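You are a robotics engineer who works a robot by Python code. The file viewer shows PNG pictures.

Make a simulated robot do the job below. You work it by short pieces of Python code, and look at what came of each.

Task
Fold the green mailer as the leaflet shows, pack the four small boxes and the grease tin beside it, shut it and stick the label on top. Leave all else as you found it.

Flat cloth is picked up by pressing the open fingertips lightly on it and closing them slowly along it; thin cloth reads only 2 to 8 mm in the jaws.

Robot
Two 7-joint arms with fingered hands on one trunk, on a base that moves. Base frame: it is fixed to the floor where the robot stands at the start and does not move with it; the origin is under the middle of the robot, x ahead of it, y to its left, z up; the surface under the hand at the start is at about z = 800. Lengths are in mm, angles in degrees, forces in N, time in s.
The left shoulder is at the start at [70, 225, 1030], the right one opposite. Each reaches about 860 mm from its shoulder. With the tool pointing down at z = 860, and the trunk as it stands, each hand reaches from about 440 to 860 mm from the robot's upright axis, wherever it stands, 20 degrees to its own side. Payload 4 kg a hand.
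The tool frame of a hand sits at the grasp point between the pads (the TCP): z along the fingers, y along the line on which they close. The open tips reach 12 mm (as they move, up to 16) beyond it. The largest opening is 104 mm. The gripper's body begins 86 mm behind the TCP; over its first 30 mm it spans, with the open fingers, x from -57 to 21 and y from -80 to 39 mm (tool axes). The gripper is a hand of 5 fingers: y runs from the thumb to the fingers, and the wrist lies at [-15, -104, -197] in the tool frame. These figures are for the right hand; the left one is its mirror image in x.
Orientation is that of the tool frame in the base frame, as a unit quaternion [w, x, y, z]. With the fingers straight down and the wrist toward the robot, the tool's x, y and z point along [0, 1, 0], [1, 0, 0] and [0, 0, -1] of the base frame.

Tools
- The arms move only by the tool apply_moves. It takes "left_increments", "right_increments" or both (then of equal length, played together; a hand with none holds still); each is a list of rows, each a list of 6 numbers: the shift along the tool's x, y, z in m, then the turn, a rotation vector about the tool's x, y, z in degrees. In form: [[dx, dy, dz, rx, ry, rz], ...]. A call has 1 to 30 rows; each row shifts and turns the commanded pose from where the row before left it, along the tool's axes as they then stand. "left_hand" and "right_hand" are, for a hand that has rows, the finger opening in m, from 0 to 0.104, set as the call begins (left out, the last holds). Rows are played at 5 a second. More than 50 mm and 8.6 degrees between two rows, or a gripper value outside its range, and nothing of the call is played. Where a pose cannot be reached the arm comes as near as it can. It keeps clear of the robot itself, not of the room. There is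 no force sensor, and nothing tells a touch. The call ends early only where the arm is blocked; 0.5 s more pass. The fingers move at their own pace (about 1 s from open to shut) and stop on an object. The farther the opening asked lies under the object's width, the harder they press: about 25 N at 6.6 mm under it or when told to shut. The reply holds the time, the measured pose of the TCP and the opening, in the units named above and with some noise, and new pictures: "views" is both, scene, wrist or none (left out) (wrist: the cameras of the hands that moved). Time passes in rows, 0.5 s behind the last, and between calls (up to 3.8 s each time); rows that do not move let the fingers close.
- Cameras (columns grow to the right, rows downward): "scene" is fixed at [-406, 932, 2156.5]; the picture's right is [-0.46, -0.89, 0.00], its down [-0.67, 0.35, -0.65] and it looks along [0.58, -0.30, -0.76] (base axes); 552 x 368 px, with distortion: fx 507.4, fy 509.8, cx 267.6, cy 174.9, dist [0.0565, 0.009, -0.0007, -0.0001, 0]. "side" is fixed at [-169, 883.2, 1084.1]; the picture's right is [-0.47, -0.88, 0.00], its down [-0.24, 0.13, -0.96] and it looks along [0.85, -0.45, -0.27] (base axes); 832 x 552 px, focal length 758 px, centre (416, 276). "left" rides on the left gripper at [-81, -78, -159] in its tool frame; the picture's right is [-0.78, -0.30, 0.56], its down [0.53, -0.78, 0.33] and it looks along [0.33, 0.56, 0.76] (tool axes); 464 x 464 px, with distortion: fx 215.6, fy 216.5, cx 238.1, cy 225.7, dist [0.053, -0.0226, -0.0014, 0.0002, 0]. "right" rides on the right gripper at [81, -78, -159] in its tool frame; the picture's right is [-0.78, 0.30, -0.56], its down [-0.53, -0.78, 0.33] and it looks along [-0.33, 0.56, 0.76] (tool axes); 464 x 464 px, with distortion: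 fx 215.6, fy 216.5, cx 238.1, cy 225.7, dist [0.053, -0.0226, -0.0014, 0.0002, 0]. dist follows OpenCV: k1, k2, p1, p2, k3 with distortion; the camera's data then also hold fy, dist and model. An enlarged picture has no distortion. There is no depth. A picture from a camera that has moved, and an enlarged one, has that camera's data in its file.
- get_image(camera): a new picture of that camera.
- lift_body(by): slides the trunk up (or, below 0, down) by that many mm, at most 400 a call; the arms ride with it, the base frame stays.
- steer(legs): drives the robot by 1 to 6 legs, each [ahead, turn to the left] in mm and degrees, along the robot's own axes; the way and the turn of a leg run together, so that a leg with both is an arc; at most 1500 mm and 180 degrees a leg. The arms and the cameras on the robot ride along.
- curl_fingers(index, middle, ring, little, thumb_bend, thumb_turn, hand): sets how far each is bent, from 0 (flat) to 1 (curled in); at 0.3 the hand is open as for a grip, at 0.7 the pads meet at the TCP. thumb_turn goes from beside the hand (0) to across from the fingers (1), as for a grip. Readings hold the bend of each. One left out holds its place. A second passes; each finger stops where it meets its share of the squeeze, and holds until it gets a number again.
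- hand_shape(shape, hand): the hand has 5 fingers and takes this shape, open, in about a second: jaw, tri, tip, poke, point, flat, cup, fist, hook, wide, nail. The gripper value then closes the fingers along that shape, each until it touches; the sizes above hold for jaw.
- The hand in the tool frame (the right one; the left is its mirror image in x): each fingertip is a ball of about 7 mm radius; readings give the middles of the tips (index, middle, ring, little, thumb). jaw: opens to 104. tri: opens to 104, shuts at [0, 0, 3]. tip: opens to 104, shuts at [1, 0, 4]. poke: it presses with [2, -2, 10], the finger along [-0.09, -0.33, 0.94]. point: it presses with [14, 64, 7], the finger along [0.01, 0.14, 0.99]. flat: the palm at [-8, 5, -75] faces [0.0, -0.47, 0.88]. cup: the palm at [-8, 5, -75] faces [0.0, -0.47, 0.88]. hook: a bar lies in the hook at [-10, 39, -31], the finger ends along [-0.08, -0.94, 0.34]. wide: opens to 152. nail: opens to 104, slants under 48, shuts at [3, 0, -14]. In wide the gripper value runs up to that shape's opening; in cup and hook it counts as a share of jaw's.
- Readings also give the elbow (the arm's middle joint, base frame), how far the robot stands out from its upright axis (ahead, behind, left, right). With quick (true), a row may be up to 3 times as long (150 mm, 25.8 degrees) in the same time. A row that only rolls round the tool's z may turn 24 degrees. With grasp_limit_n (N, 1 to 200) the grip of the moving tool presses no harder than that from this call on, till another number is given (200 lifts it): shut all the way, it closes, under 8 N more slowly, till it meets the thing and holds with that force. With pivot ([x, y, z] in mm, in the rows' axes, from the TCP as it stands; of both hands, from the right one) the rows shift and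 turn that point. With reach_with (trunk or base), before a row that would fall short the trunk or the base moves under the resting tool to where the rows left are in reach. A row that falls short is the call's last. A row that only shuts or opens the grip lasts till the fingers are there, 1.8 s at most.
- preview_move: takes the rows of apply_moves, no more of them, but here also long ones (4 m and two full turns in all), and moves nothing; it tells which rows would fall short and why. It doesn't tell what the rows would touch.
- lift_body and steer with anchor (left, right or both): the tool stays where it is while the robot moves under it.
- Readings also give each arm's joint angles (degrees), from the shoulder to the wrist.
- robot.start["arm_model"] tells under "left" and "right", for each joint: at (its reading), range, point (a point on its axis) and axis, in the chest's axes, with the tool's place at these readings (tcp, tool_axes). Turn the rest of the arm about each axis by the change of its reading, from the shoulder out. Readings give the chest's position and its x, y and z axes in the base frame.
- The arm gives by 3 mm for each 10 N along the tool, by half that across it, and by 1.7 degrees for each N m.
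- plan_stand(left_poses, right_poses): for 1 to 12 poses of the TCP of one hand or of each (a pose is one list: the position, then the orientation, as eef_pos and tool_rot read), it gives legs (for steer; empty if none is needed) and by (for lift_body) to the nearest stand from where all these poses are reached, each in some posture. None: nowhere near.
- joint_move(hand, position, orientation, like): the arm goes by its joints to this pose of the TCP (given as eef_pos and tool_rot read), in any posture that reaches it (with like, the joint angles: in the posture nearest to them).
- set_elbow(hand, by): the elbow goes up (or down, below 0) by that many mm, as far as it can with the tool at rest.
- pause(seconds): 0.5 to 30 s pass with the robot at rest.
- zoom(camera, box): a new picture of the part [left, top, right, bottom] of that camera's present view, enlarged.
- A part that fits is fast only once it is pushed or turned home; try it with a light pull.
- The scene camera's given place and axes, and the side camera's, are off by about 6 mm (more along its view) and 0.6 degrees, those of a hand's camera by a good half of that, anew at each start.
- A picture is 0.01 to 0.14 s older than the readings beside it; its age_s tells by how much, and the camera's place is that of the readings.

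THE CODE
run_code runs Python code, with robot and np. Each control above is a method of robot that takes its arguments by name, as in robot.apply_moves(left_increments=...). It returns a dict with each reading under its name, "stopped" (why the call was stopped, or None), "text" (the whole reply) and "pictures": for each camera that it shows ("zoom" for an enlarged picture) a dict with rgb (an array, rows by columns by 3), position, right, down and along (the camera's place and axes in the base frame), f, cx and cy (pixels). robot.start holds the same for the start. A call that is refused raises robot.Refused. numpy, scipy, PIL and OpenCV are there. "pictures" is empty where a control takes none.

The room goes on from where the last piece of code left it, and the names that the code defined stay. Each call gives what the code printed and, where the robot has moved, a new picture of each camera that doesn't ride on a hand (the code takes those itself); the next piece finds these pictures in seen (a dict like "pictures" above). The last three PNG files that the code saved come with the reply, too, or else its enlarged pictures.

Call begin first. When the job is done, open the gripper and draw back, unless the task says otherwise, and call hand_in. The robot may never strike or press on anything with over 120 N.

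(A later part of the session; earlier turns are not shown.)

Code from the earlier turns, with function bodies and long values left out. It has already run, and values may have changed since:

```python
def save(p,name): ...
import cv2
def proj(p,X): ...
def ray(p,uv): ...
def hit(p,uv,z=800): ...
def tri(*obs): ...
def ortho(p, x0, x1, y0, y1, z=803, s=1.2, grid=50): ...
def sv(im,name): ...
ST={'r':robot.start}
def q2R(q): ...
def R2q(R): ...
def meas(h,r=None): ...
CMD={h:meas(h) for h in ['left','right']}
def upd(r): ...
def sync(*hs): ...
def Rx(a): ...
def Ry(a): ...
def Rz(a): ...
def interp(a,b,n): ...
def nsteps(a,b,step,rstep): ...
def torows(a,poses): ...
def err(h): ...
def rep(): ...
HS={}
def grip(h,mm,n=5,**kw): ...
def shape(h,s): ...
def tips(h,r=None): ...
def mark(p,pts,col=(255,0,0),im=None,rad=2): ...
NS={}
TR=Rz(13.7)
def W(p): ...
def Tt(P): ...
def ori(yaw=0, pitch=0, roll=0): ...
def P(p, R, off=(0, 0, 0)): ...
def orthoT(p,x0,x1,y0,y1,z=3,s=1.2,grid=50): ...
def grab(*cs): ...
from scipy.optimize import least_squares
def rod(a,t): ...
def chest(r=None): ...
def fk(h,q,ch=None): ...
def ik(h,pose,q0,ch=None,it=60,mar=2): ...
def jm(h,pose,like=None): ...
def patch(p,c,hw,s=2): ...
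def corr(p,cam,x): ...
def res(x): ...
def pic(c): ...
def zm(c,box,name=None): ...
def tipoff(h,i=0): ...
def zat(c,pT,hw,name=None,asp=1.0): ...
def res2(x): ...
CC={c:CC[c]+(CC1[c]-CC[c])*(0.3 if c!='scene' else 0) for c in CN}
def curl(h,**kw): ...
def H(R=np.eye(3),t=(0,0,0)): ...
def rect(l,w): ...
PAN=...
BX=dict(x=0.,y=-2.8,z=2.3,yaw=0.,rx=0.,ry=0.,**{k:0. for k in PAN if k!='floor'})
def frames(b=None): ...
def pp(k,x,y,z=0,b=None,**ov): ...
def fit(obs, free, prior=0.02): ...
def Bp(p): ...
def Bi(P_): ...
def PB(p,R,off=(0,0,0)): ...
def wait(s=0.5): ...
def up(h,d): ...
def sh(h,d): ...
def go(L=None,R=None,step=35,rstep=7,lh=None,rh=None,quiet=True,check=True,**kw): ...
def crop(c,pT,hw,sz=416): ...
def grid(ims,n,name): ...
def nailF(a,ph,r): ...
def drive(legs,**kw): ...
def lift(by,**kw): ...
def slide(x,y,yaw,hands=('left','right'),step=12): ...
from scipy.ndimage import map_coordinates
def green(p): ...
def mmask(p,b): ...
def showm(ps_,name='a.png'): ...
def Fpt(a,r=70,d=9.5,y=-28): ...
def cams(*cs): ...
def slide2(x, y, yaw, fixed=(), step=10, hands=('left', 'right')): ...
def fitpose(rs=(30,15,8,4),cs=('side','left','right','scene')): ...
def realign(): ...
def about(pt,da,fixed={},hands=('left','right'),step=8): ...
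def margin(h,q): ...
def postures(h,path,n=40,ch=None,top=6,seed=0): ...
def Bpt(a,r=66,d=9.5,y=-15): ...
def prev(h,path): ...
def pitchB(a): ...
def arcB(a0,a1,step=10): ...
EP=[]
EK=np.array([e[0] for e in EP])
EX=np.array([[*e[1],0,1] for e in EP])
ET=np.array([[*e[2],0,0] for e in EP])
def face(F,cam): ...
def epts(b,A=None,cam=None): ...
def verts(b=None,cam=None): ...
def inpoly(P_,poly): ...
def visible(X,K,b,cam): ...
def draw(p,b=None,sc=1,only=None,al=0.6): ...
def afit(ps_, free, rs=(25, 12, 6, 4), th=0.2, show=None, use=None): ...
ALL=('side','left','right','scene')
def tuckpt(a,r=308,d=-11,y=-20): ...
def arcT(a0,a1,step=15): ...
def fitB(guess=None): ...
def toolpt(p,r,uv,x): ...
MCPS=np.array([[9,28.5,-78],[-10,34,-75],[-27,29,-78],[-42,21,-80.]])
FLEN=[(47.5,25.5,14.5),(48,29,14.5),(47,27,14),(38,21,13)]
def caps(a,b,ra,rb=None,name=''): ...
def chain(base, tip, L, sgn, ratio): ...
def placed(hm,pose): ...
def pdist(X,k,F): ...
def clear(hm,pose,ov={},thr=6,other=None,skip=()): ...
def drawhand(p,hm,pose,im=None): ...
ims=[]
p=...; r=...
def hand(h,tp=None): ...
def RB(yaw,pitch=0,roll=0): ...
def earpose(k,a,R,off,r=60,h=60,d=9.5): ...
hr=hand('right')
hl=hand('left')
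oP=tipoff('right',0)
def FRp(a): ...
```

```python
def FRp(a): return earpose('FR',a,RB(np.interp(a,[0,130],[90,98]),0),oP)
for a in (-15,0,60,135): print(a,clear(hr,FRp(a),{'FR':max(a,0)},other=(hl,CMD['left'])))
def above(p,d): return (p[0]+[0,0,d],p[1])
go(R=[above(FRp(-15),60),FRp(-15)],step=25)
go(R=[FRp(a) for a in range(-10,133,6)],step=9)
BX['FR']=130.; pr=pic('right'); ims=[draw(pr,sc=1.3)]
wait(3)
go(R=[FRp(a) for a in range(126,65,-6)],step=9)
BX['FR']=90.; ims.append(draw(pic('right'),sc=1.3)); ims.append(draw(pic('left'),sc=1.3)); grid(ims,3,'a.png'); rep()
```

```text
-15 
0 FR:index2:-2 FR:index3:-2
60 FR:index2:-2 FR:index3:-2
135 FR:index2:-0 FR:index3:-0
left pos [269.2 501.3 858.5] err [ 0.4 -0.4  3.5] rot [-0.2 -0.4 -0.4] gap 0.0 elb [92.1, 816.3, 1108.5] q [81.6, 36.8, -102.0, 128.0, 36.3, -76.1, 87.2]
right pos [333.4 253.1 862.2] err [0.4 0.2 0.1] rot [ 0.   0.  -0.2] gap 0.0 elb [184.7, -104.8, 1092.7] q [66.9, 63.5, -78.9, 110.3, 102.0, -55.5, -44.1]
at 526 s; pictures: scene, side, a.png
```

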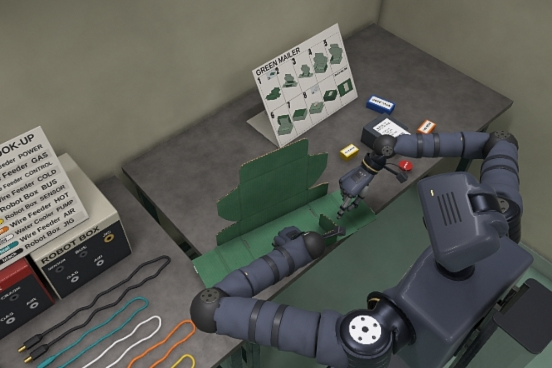

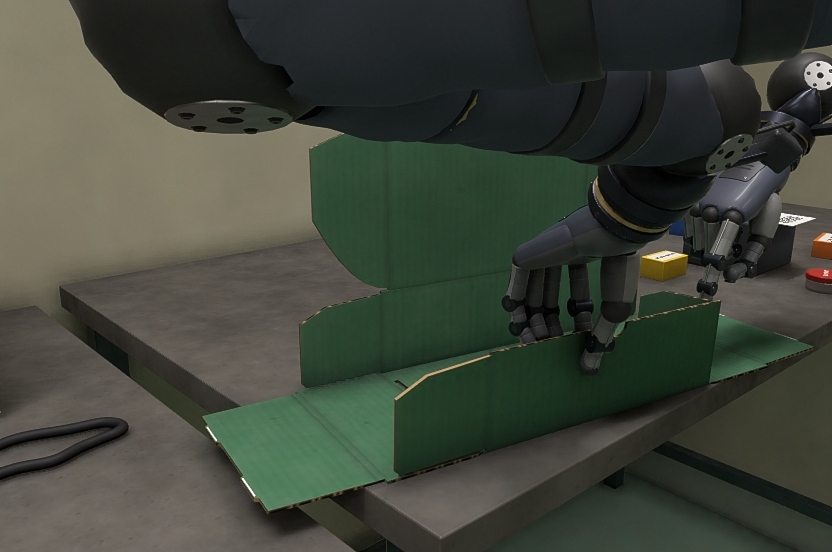

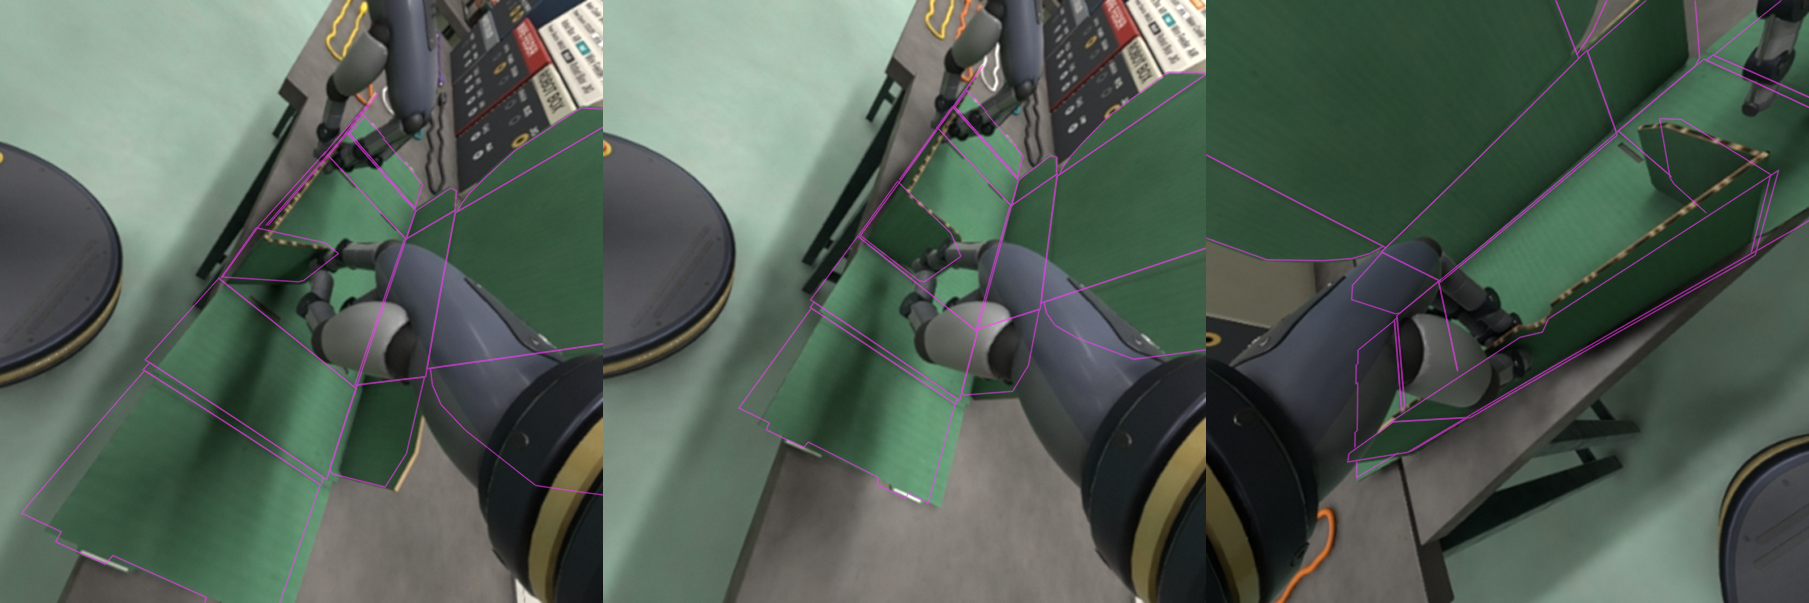

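```python
EN=np.zeros((len(EP),4)); CUT=np.ones(len(EP),bool)
_Xf=epts(dict(BX,**{k:0. for k in PAN if k!='floor'})); _Ff=frames(dict(BX,**{k:0. for k in PAN if k!='floor'}))
for i,(k,x,t) in enumerate(EP):
    n=np.array([t[1],-t[0]]); n=-n if inpoly((x+0.7*n)[None],PAN[k][2])[0] else n; EN[i,:2]=n
    X=(_Ff[k]@np.array([*(x+0.8*n),0,1]))[:3]
    for k2 in PAN:
        if k2!=k and inpoly((np.linalg.inv(_Ff[k2])@np.r_[X,1])[None,:2],PAN[k2][2])[0]: CUT[i]=False
def afit(ps_,free,rs=(25,12,6,4),th=0.2,show=None,use=None):
    x0=np.array([BX[k] for k in free],float); G=[green(p) for p in ps_]
    for rmm in rs:
        obs=[]; N3=epts(BX,EN)
        for p,g in zip(ps_,G):
            cam=p['position']; XT=epts(BX,cam=cam); X=W(XT); X2=W(epts(BX,EX+ET,cam)); vis=visible(XT,EK,BX,cam)
            m=mmask(p,BX); Hh,Ww=m.shape; uv=proj(p,X); t=proj(p,X2)-uv; t/=np.linalg.norm(t,axis=1)[:,None]+1e-9; nn=np.c_[t[:,1],-t[:,0]]
            no=proj(p,W(XT+N3))-uv; so=(no*nn).sum(1); nn*=np.where(so<0,-1,1)[:,None]
            dist=np.linalg.norm(X-cam,axis=1); k=p['f']/dist; fc=((Tt(cam)-XT)*N3).sum(1)/dist; ids=[];tg=[];ns=[]
            for i in np.where(vis&(uv[:,0]>12)&(uv[:,0]<Ww-13)&(uv[:,1]>12)&(uv[:,1]<Hh-13)&(np.abs(so)>0.12*k))[0]:
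                if use and EK[i] not in use: continue
                n=nn[i]; a=np.round(uv[i]+min(11,max(2.5,3*k[i]))*n).astype(int)
                if m[a[1],a[0]] and not(CUT[i] and fc[i]*3*k[i]>1.3): continue
                r=max(2.5,rmm*k[i]); s=np.arange(-r,r,0.5); q=uv[i]+s[:,None]*n
                v=map_coordinates(g,[q[:,1],q[:,0]],order=1,mode='nearest'); j=np.where((v[:-1]>th)&(v[1:]<=th))[0]
                if len(j)==0: continue
                j=j[np.argmin(np.abs(s[j]))]; ids.append(i); tg.append(uv[i]+n*(s[j]+0.5*(v[j]-th)/(v[j]-v[j+1]))); ns.append(n/k[i]*min(1,max(0.4,k[i])))
            if ids: obs.append((p,np.array(ids),np.array(tg),np.array(ns)))
        def f(x):
            b=dict(BX,**dict(zip(free,x)))
            return np.concatenate([((proj(p,W(epts(b,cam=p['position'])[i]))-tg)*n).sum(1) for p,i,tg,n in obs]+[(x-x0)*0.05])
        s=least_squares(f,[BX[k] for k in free],loss='cauchy',f_scale=max(1,rmm/4)); BX.update(dict(zip(free,map(float,s.x))))
    print({k:round(BX[k],1) for k in free},'n',[len(o[1]) for o in obs],'med',round(float(np.median(np.abs(s.fun))),2))
    if show: showm(ps_,show)
go(R=up('right',50))
afit(cams(*ALL),['x','y','yaw','B','F','FR'],rs=(15,8,4))
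showm([zat('right',Bp([-40,-124,50]),110),zat('left',Bp([-40,-124,50]),110)])
```

```text
{'x': -137.4, 'y': 5.8, 'yaw': -11.1, 'B': 89.3, 'F': 88.8, 'FR': 97.5} n [267, 178, 185, 211] med 0.86
at 527 s; pictures: scene, side, a.png
```

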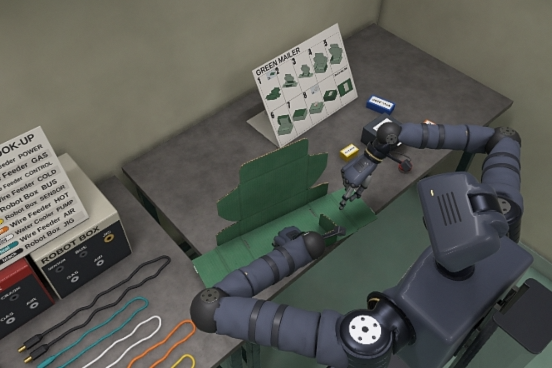

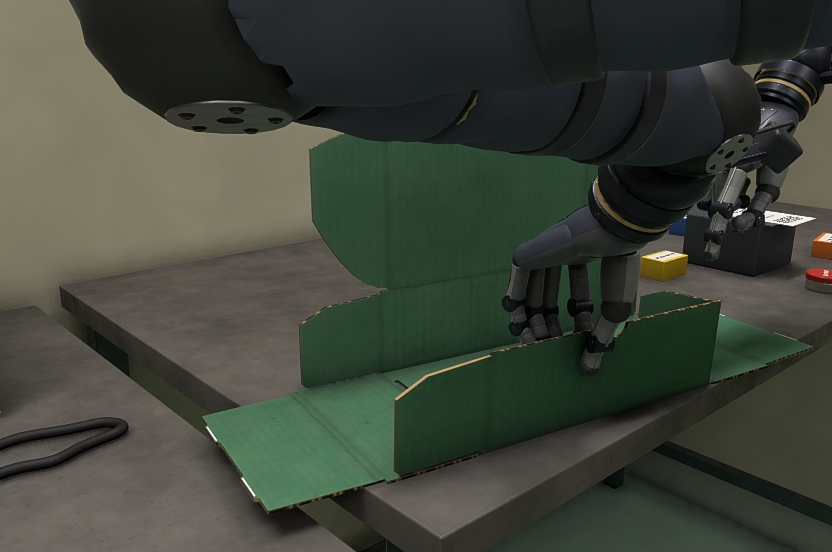

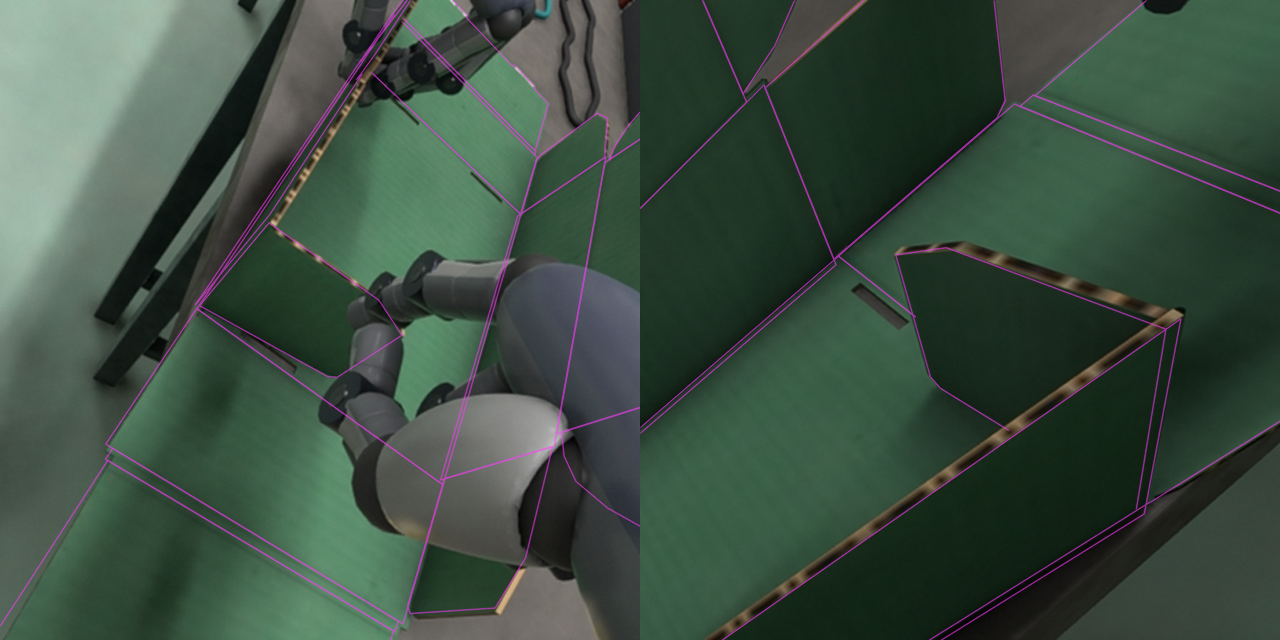

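```python
grip('left',104,n=7,grasp_limit_n=200)
go(L=up('left',75),R=P([-150,-330,170],ori(70,0),oP))
drive([[55,0]])
hl=hand('left'); RLh=ori(0,0)
afit(cams(*ALL),['x','y','yaw','B','F','FR'],rs=(8,4))
tgtL=PB([9,5,8],RLh); print(clear(hl,PB([9,5,14],RLh),thr=12))
def BRp(a): return earpose('BR',a,RB(np.interp(a,[0,60,130],[100,80,52]),np.interp(a,[0,90],[8,0])),oP,r=np.interp(a,[0,60],[66,62]),h=np.interp(a,[0,90],[50,60]))
for a in (-15,0,30,60,90,110,130): print(a,clear(hr,BRp(a),{'BR':max(a,0)},other=(hl,tgtL),thr=10))
pre=(BRp(-15)[0]+TR@Rz(BX['yaw'])@[0,-45,25],BRp(-15)[1]); print(clear(hr,pre,thr=10))
prev('right',[pre]+[BRp(a) for a in (-15,0,30,60,90,115,135)])
```

```text
robot [-95.0, 358.6, 13.5] [-599.8   -4.1  356.8]
{'x': -139.8, 'y': 7.8, 'yaw': -11.1, 'B': 88.9, 'F': 88.1, 'FR': 96.2} n [336, 113, 191, 259] med 0.79
floor:index3:2 floor:middle2:12 floor:middle3:0 floor:ring3:4 floor:thumb3:2 B:index2:7 B:index3:7 B:middle1:2 B:middle2:0 B:middle3:0 B:ring1:9 B:ring2:4 B:ring3:4 table:middle3:2
-15 
0 BR:index2:0 BR:index3:0
30 BR:index2:0 BR:index3:0
60 BR:index2:-0 BR:index3:-0
90 BR:index2:-1 BR:index3:-1
110 BR:index2:-1 BR:index3:-1
130 BR:index2:-1 BR:index3:-1

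9 every row is in reach
at 533 s; pictures: scene, side
```

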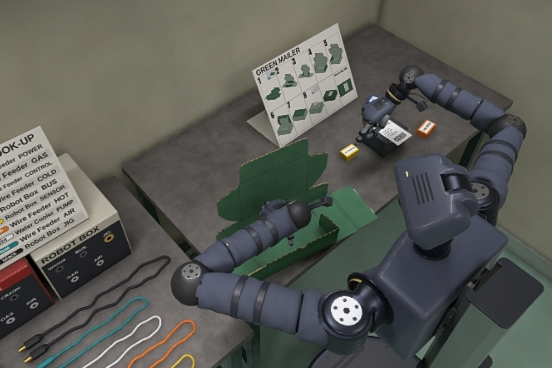

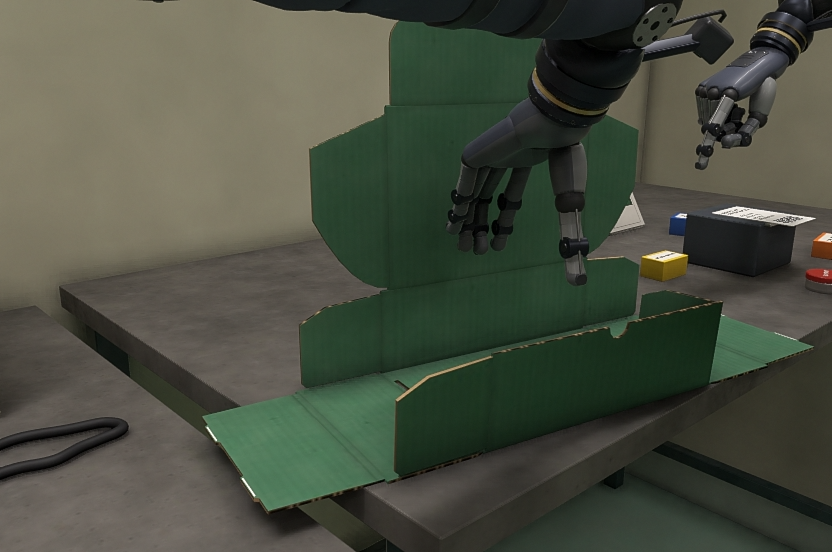

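```python
go(L=PB([0,20,125],RLh)); go(L=[PB([2,20,40],RLh),PB([8,20,18],RLh)],step=20); go(L=PB([8,20,9],RLh),step=4); print(err('left')[0])
go(R=[above(pre,70),pre,BRp(-15)],step=22)
go(R=[BRp(a) for a in range(-10,51,6)],step=8)
BX['BR']=45.; ims=[draw(pic('right'),sc=1.3)]
afit(cams(*ALL),['x','y','yaw','B','BR'],rs=(15,8,4))
go(R=[BRp(a) for a in range(54,127,6)],step=9)
BX['BR']=124.; ims.append(draw(pic('right'),sc=1.3))
wait(2)
go(R=[BRp(a) for a in range(120,65,-6)],step=9)
BX['BR']=90.; afit(cams(*ALL),['x','y','yaw','B','F','FR','BR'],rs=(15,8,4))
ims.append(draw(pic('left'),sc=1.3)); grid(ims,3,'a.png')
```

```text
[0.2 0.9 3.3]
{'x': -139.9, 'y': 9.6, 'yaw': -12.8, 'B': 92.2, 'BR': 49.8} n [272, 34, 168, 265] med 0.98
{'x': -140.9, 'y': 10.2, 'yaw': -13.1, 'B': 90.5, 'F': 88.5, 'FR': 96.7, 'BR': 91.9} n [272, 52, 137, 267] med 0.83
at 557 s; pictures: scene, side, a.png
```

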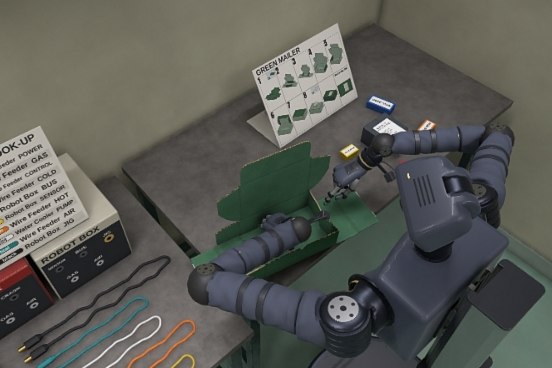

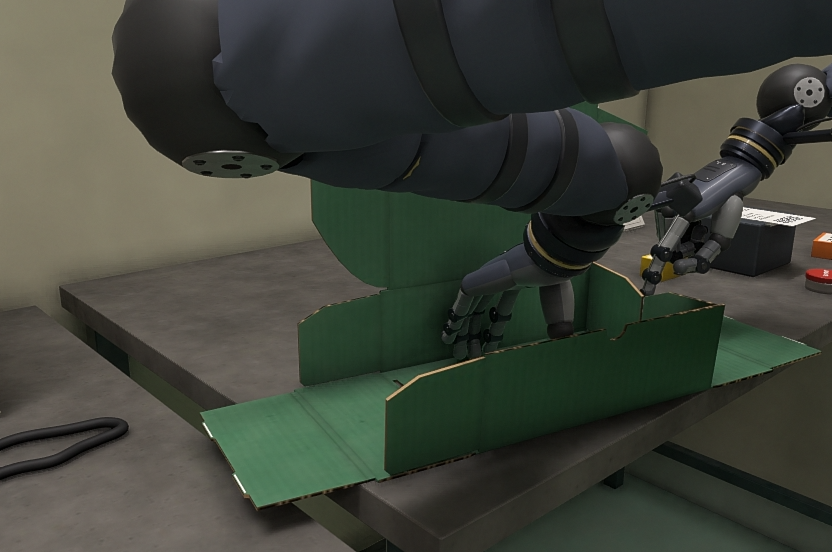

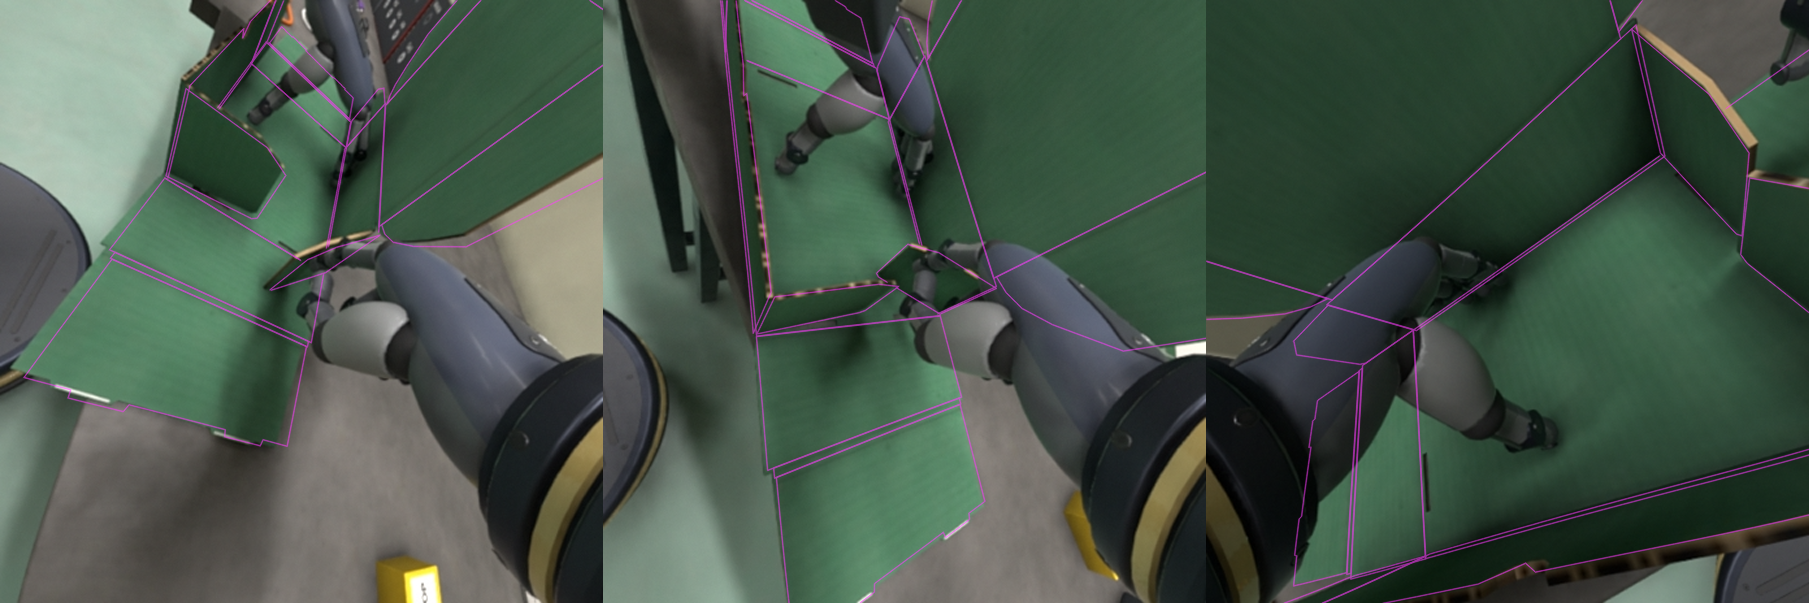

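```python
def earin(k,a,R,off,r=48,h=66): return earpose(k,a,R,off,r=r,h=h,d=-10)
Rn=RB(80,0)
print([clear(hr,earin('FR',a,Rn,oP),{'FR':min(a,97)},other=(hl,CMD['left'])) for a in (104,90,75)])
go(R=up('right',45)); go(R=above(earin('FR',105,Rn,oP),40)); go(R=earin('FR',105,Rn,oP),step=15)
go(R=[earin('FR',a,Rn,oP) for a in range(100,73,-5)],step=6); wait(1)
go(R=[earin('FR',a,Rn,oP) for a in range(80,103,5)],step=6)
go(R=up('right',60)); BX['FR']=88.
afit(cams(*ALL),['x','y','yaw','B','F','FR','BR'],rs=(15,8,4)); showm([zat('right',Bp([0,-124,50]),130),zat('left',Bp([0,-124,50]),130)])
```

```text
['', 'FR:index2:1 FR:index3:1', 'FR:index2:1 FR:index3:1']
{'x': -140.2, 'y': 9.8, 'yaw': -13.1, 'B': 90.2, 'F': 88.2, 'FR': 86.5, 'BR': 91.7} n [281, 57, 236, 266] med 0.77
at 571 s; pictures: scene, side, a.png
```

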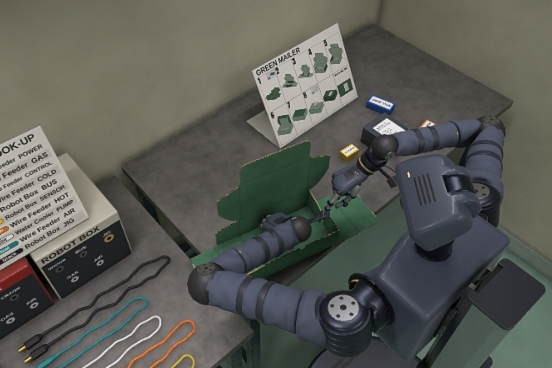

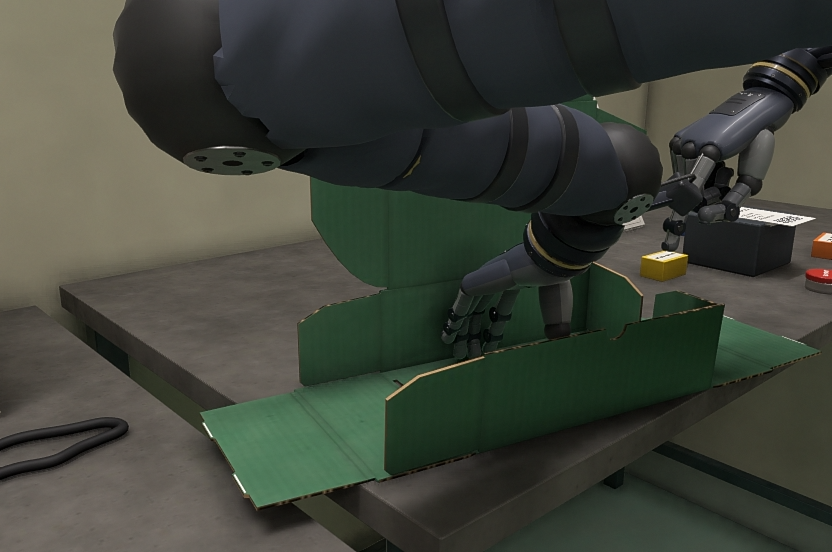

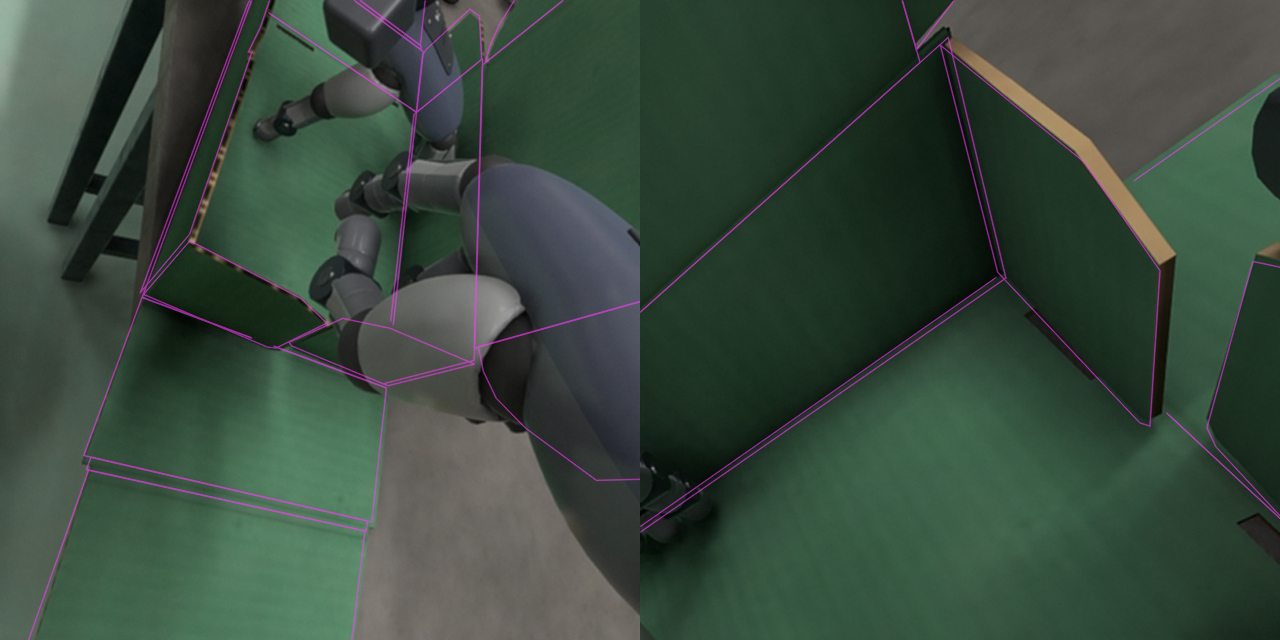

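```python
go(L=[PB([2,20,30],RLh),PB([0,20,130],RLh)],step=20)
go(L=P([-170,290,170],ori(-60,0)),R=P([-200,-200,170],ori(40,0)))
shape('left','point'); shape('right','jaw'); grip('right',50,n=5)
go(R=PB([-85,-32,140],ori(0,0))); go(R=PB([-85,-32,58],ori(0,0)),step=20)
grip('right',0,n=8,grasp_limit_n=30)
slide(-135,-5,9,hands=('right',),step=6); go(R=up('right',-4))
afit(cams(*ALL),['x','y','yaw','B','F'],rs=(25,12,6,4))
hl=hand('left'); hr=hand('right'); oPL=tipoff('left',0)
def FLp(a): return earpose('FL',a,RB(-np.interp(a,[0,130],[90,98]),0),oPL)
for a in (-15,0,60,125): print(a,clear(hl,FLp(a),{'FL':max(a,0)},other=(hr,CMD['right'])))
prev('left',[above(FLp(-15),60)]+[FLp(a) for a in (-15,0,30,60,90,125)]); rep()
```

```text
Traceback (most recent call last):
  File "code65", line 5, in <module>
    go(R=PB([-85,-32,140],ori(0,0))); go(R=PB([-85,-32,58],ori(0,0)),step=20)
    ~~^^^^^^^^^^^^^^^^^^^^^^^^^^^^^^
  File "code20", line 26, in go
    if 'every row is in reach' not in t: raise RuntimeError('PREVIEW: '+t[:900])
                                         ^^^^^^^^^^^^^^^^^^^^^^^^^^^^^^^^^^^^^^^
RuntimeError: PREVIEW: right hand would fall short: row 3, 4 (row 3: joint 4 at its end (1 is at the shoulder); short by 18.0 mm and 4.0 degrees; another posture of the arm reaches the last pose; with reach_with the robot looks for a place from which the rows are in reach)
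right fingertips at the last pose, as now bent (base frame): [[295.0, 450.0, 936.0], [295.0, 433.0, 936.0], [296.0, 417.0, 940.0], [298.0, 402.0, 952.0], [230.0, 444.0, 937.0]]
at 581 s; pictures: scene, side
```

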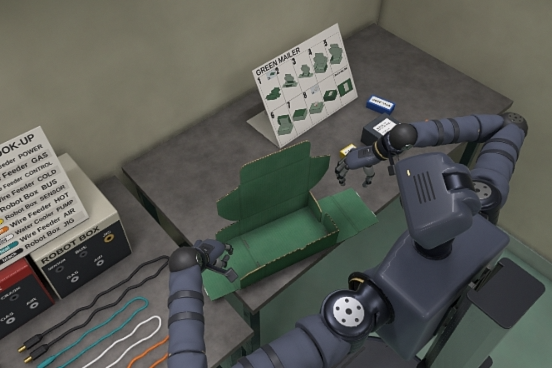

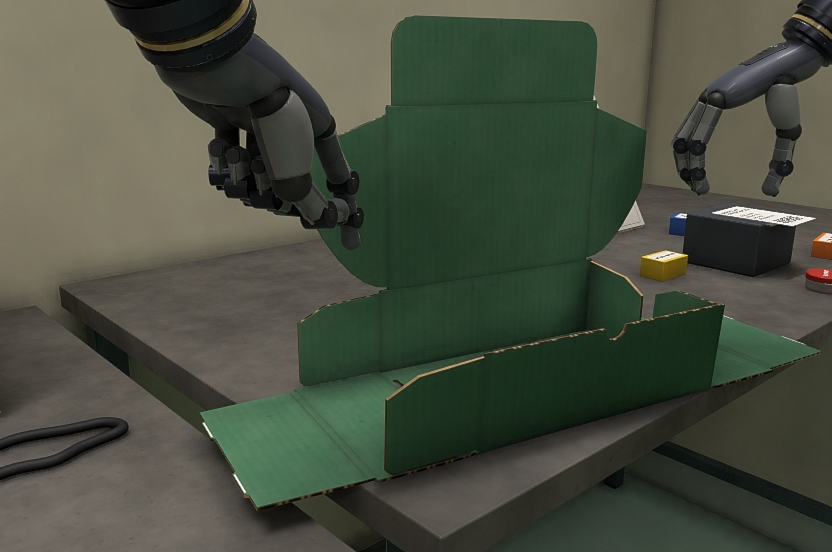

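```python
go(R=[PB([-40,-32,140],ori(30,0)),PB([-85,-32,120],ori(0,0))]); go(R=PB([-85,-32,58],ori(0,0)),step=20)
grip('right',0,n=8,grasp_limit_n=30)
slide(-135,-5,9,hands=('right',),step=6); go(R=up('right',-4))
afit(cams(*ALL),['x','y','yaw','B','F'],rs=(25,12,6,4))
hl=hand('left'); hr=hand('right'); oPL=tipoff('left',0)
def FLp(a): return earpose('FL',a,RB(-np.interp(a,[0,130],[90,98]),0),oPL)
for a in (-15,0,60,125): print(a,clear(hl,FLp(a),{'FL':max(a,0)},other=(hr,CMD['right'])))
prev('left',[above(FLp(-15),60)]+[FLp(a) for a in (-15,0,30,60,90,125)]); rep()
```

```text
{'x': -131.4, 'y': -23.3, 'yaw': -3.4, 'B': 91.0, 'F': 89.8} n [329, 201, 192, 254] med 0.73
-15 
0 FL:index2:-1 FL:index3:-1
60 FL:index2:-1 FL:index3:-1
125 FL:index2:-1 FL:index3:-1
8 every row is in reach
left pos [254.5 744.  969.1] err [ 3.3  2.5 -0.9] rot [0.  0.  0.2] gap 96.1 elb [-103.9, 915.6, 1160.9] q [99.0, 84.5, -97.5, 118.1, 109.6, -58.1, -31.1]
right pos [290.  400.4 855. ] err [ 1.  -0.4  1. ] rot [-0.2 -0.1 -0.1] gap 0.0 elb [349.4, 90.8, 1151.1] q [90.2, 26.6, -114.4, 135.2, 36.0, -83.6, 109.6]
at 593 s; pictures: scene, side
```

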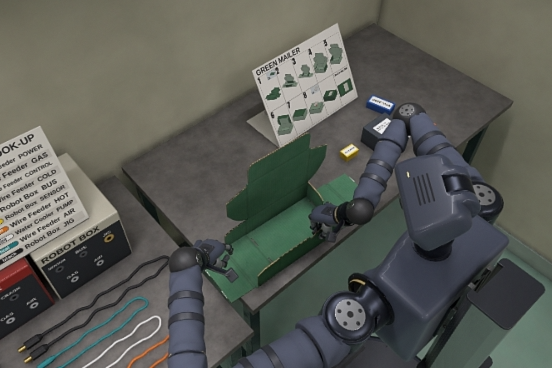

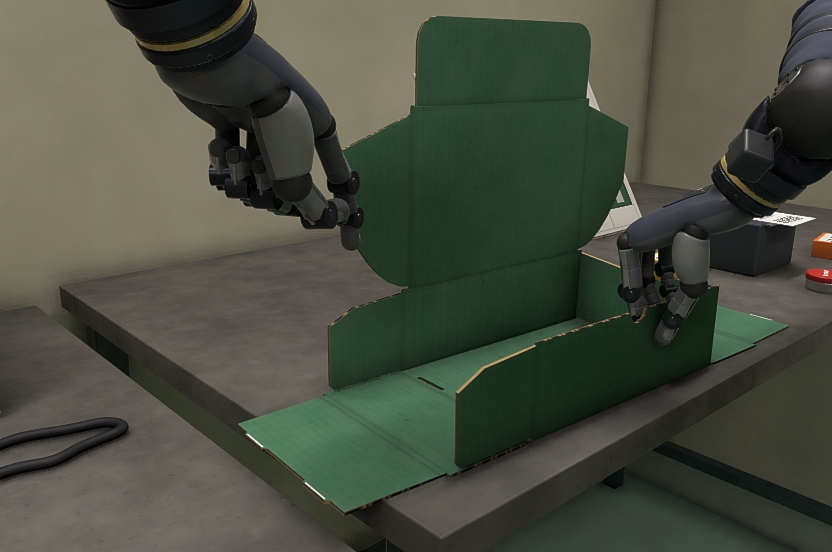

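```python
go(R=(CMD['right'][0]+[0,0,-3],TR@RB(2,0))); print(err('right')[0])
afit(cams(*ALL),['x','y','yaw'],rs=(6,4))
go(L=[above(FLp(-15),60),FLp(-15)],step=25)
go(L=[FLp(a) for a in range(-10,45,6)],step=9)
BX['FL']=40.; afit(cams(*ALL),['x','y','yaw','F','FL'],rs=(15,8,4))
go(L=[FLp(a) for a in range(46,125,6)],step=9); wait(1.5)
go(L=[FLp(a) for a in range(118,63,-6)],step=9)
go(L=up('left',45))
BX['FL']=90.; afit(cams(*ALL),['x','y','yaw','B','F','FL'],rs=(15,8,4)); showm([zat('left',Bp([0,124,50]),130),zat('right',Bp([-40,124,50]),130)])
```

```text
[ 0.9 -0.   3.6]
{'x': -131.6, 'y': -23.2, 'yaw': -3.4} n [332, 196, 154, 248] med 0.8
{'x': -131.7, 'y': -23.4, 'yaw': -3.4, 'F': 88.7, 'FL': 40.8} n [298, 193, 150, 237] med 0.72
{'x': -130.6, 'y': -23.6, 'yaw': -3.8, 'B': 90.9, 'F': 86.8, 'FL': 88.6} n [301, 148, 157, 238] med 0.81
at 606 s; pictures: scene, side, a.png
```

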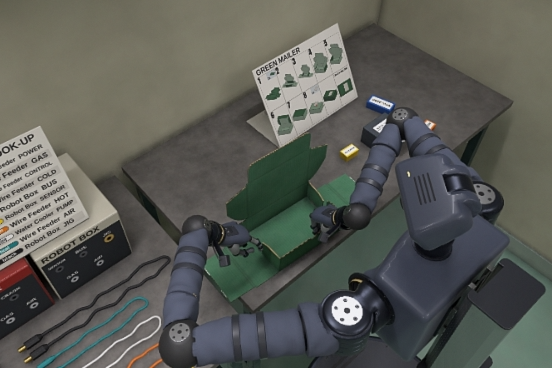

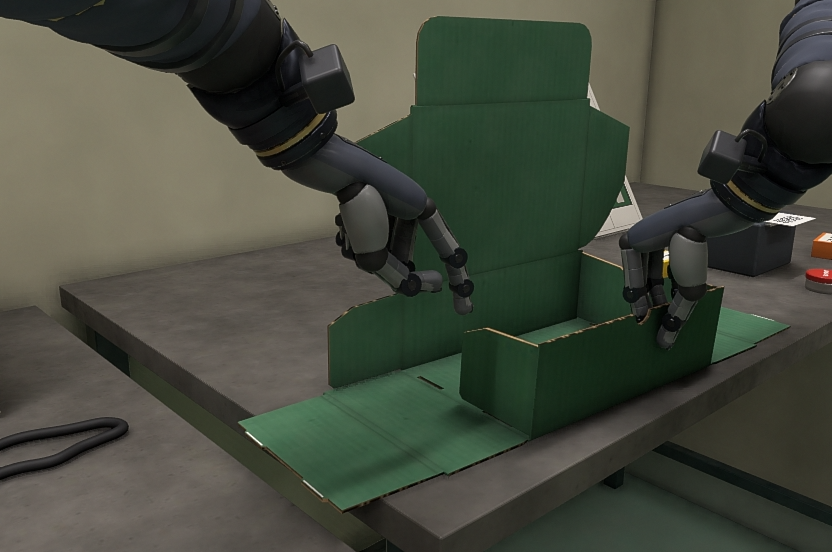

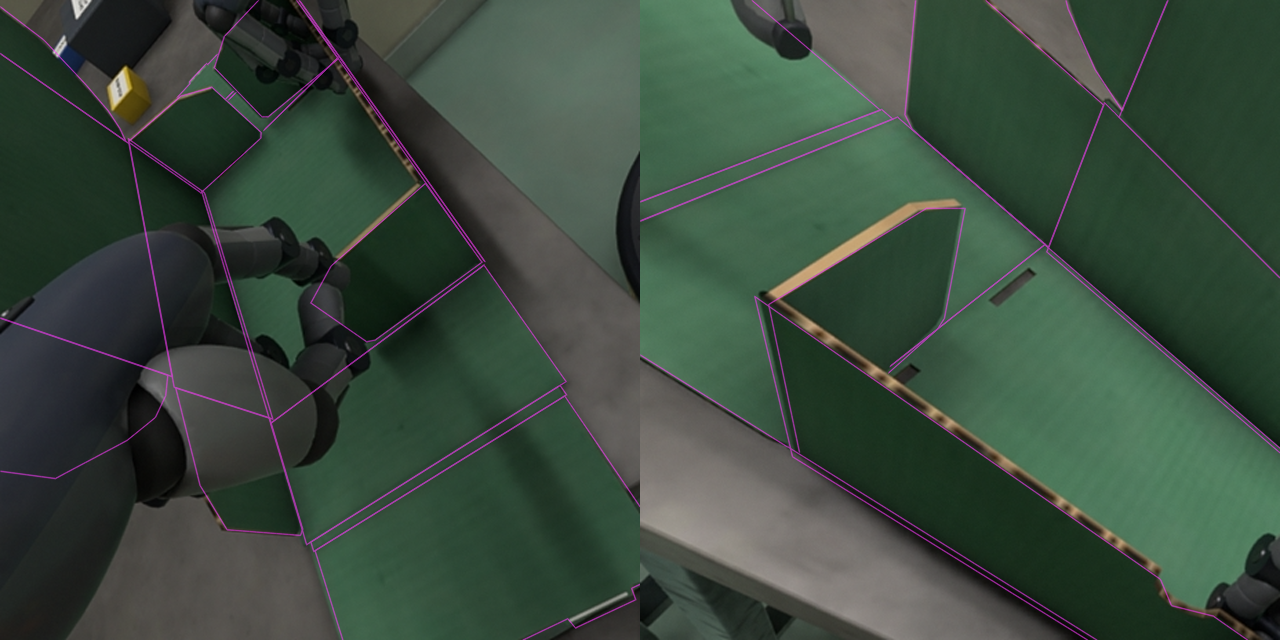

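```python
go(R=up('right',5)); grip('right',60,n=6,grasp_limit_n=200)
go(R=up('right',62),L=P([-130,290,150],ori(-75,0),oPL))
go(R=PB([-5,-20,122],RLh),rh=104); wait(0.5)
afit(cams(*ALL),['x','y','yaw','B','F','FL'],rs=(8,4))
go(R=[PB([1,-20,40],RLh),PB([8,-20,18],RLh)],step=20); go(R=PB([8,-20,8],RLh),step=4); print(err('right')[0])
hr=hand('right')
def BLp(a): return earpose('BL',a,RB(-np.interp(a,[0,60,130],[88,75,52]),np.interp(a,[0,90],[8,0])),oPL,r=np.interp(a,[0,60],[68,62]),h=np.interp(a,[0,90],[50,60]))
for a in (-15,0,30,60,90,110,130): print(a,clear(hl,BLp(a),{'BL':max(a,0)},other=(hr,CMD['right']),thr=10))
pre=(BLp(-15)[0]+TR@Rz(BX['yaw'])@[-5,40,25],BLp(-15)[1]); print(clear(hl,pre,thr=10))
prev('left',[pre]+[BLp(a) for a in (-15,0,30,60,90,115,130)])
```

```text
{'x': -129.1, 'y': -27.6, 'yaw': -6.1, 'B': 91.4, 'F': 87.8, 'FL': 88.0} n [311, 196, 99, 273] med 0.66
[-0.2  2.2  5.8]
-15 
0 BL:index2:1 BL:index3:1
30 BL:index2:1 BL:index3:1
60 BL:index2:0 BL:index3:0
90 BL:index2:-1 BL:index3:-1
110 BL:index2:-1 BL:index3:-1
130 BL:index2:-1 BL:index3:-1

10 every row is in reach
at 619 s; pictures: scene, side
```

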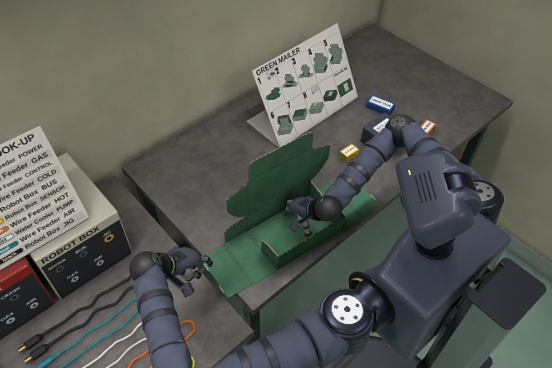

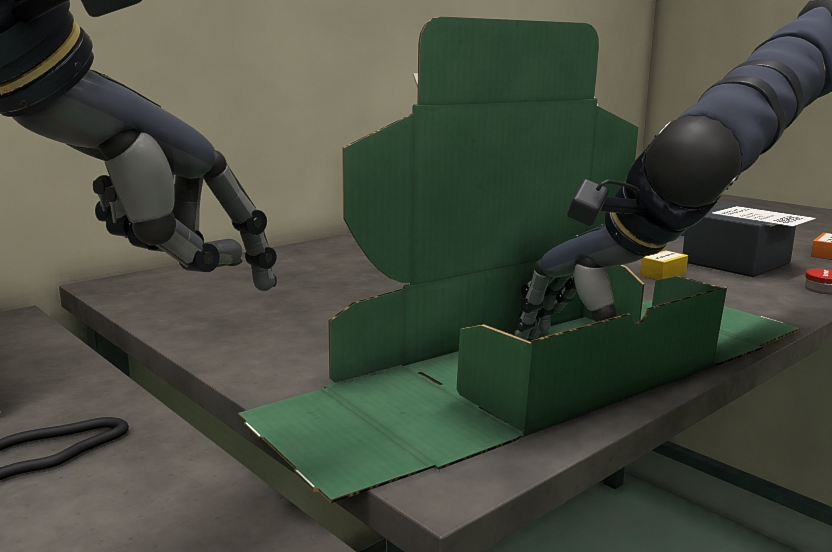

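```python
go(L=[above(pre,60),pre,BLp(-15)],step=22)
go(L=[BLp(a) for a in range(-10,51,6)],step=8)
BX['BL']=48.
afit(cams(*ALL),['x','y','yaw','B','BL'],rs=(15,8,4))
go(L=[BLp(a) for a in range(54,121,6)]+[BLp(122)],step=9)
wait(1.5)
go(L=[BLp(a) for a in range(116,65,-6)],step=9)
go(L=[sh('left',[-15,20,30]),P([-150,300,160],ori(-75,0),oPL)])
BX['BL']=90.; afit(cams(*ALL),['x','y','yaw','B','F','FL','BL'],rs=(15,8,4))
showm([zat('side',Bp([0,124,50]),200),zat('right',Bp([0,124,50]),150)])
```

```text
{'x': -129.4, 'y': -27.5, 'yaw': -6.3, 'B': 91.7, 'BL': 50.2} n [280, 134, 33, 282] med 0.69
{'x': -128.5, 'y': -28.0, 'yaw': -6.2, 'B': 89.6, 'F': 87.7, 'FL': 88.0, 'BL': 84.7} n [330, 226, 56, 306] med 0.67
at 641 s; pictures: scene, side, a.png
```

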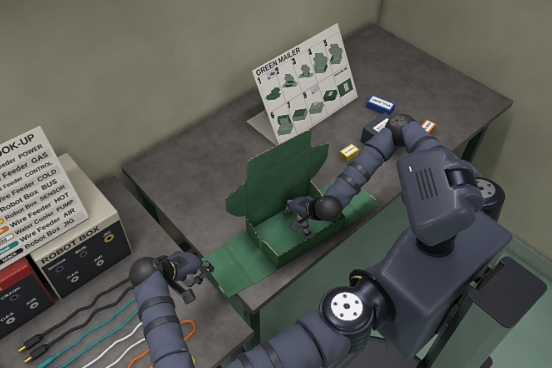

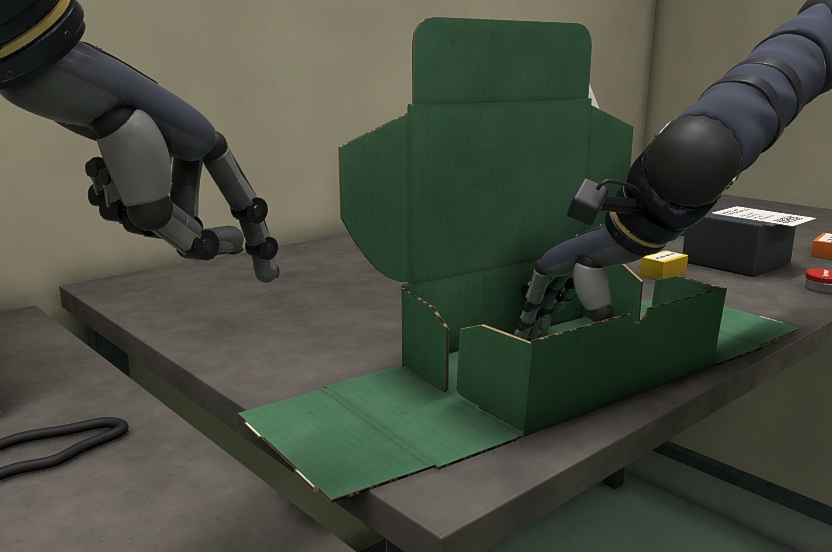

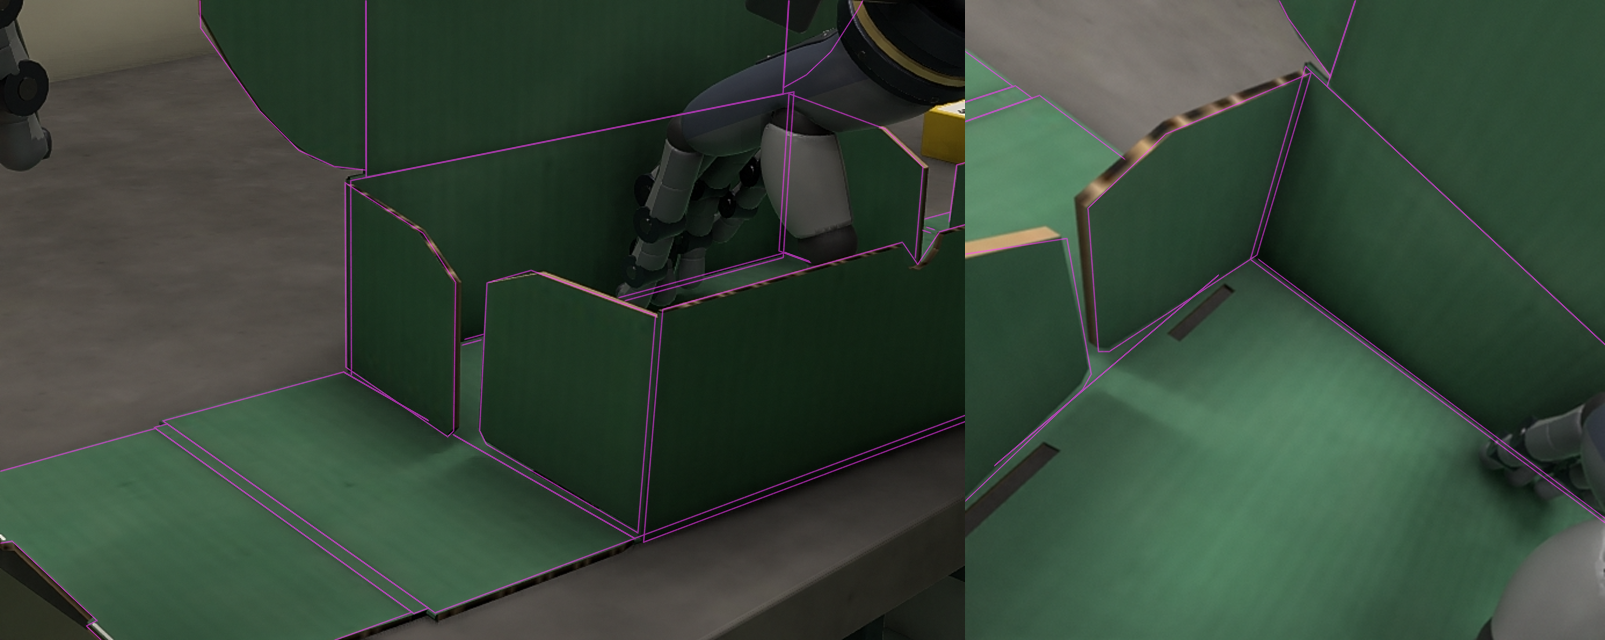

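```python
go(R=PB([6,-20,22],RLh),step=8); go(R=PB([9,-42,22],RLh),step=10); go(R=PB([10.5,-42,8],RLh),step=4); print(err('right')[0])
shape('left','nail'); grip('left',46,n=8); curl('left',index=1,middle=1,ring=1,little=1); wait(4); print(ST['r']['left_fingertips'])
afit(cams(*ALL),['x','y','yaw','B','F','FL','BL'],rs=(8,4))
hl=hand('left'); oTL=tipoff('left',4)
def sidecfg(s,S,phi): return {'S'+s:S,'M'+s:phi/2,'I'+s:phi/2}
def flappt(s,S,phi,r,x,d): # point off the inner flap's outer face; x = box X
    return pp('I'+s,r,-x if s=='L' else x,-d,**sidecfg(s,S,phi))
def SLp(S,phi,r=70): return P(flappt('L',S,phi,r,-15,9),RB(-90,np.interp(S+phi,[0,10,60,110],[6,8,25,20])),oTL)
print(Bi(W(flappt('L',0,0,70,-15,9))),flappt('L',0,0,70,-15,9))
for S,phi in [(0,0),(15,3),(30,8),(50,12),(70,14),(88,16)]: print(S,clear(hl,SLp(S,phi),sidecfg('L',S,phi),other=(hr,CMD['right']),thr=8))
prev('left',[above(SLp(0,0,95),60),SLp(0,0,95)]+[SLp(S,phi) for S,phi in [(0,0),(15,3),(30,8),(50,12),(70,14),(88,16)]])
```

```text
[-0.7  2.7  4.9]
[[-5.2, -6.6, -56.1], [8.7, -6.9, -56.7], [24.4, -10.2, -62.2], [36.1, -10.6, -66.9], [-0.8, -29.7, -13.9]]
{'x': -128.4, 'y': -27.8, 'yaw': -6.1, 'B': 89.6, 'F': 87.2, 'FL': 83.1, 'BL': 85.2} n [336, 242, 33, 308] med 0.68
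[-15.  284.4  -8.1] [-112.9  256.6   -8.1]
0 IL:index1:4 IL:index2:4 IL:middle1:2 IL:middle2:2 IL:ring1:6 IL:ring2:6 IL:thumb2:1 IL:thumb3:-3 table:middle1:4
15 IL:thumb2:4 IL:thumb3:-0
30 IL:thumb3:-0
50 IL:thumb3:-0
70 IL:thumb3:-0
88 IL:thumb3:-0
10 every row is in reach
at 657 s; pictures: scene, side
```

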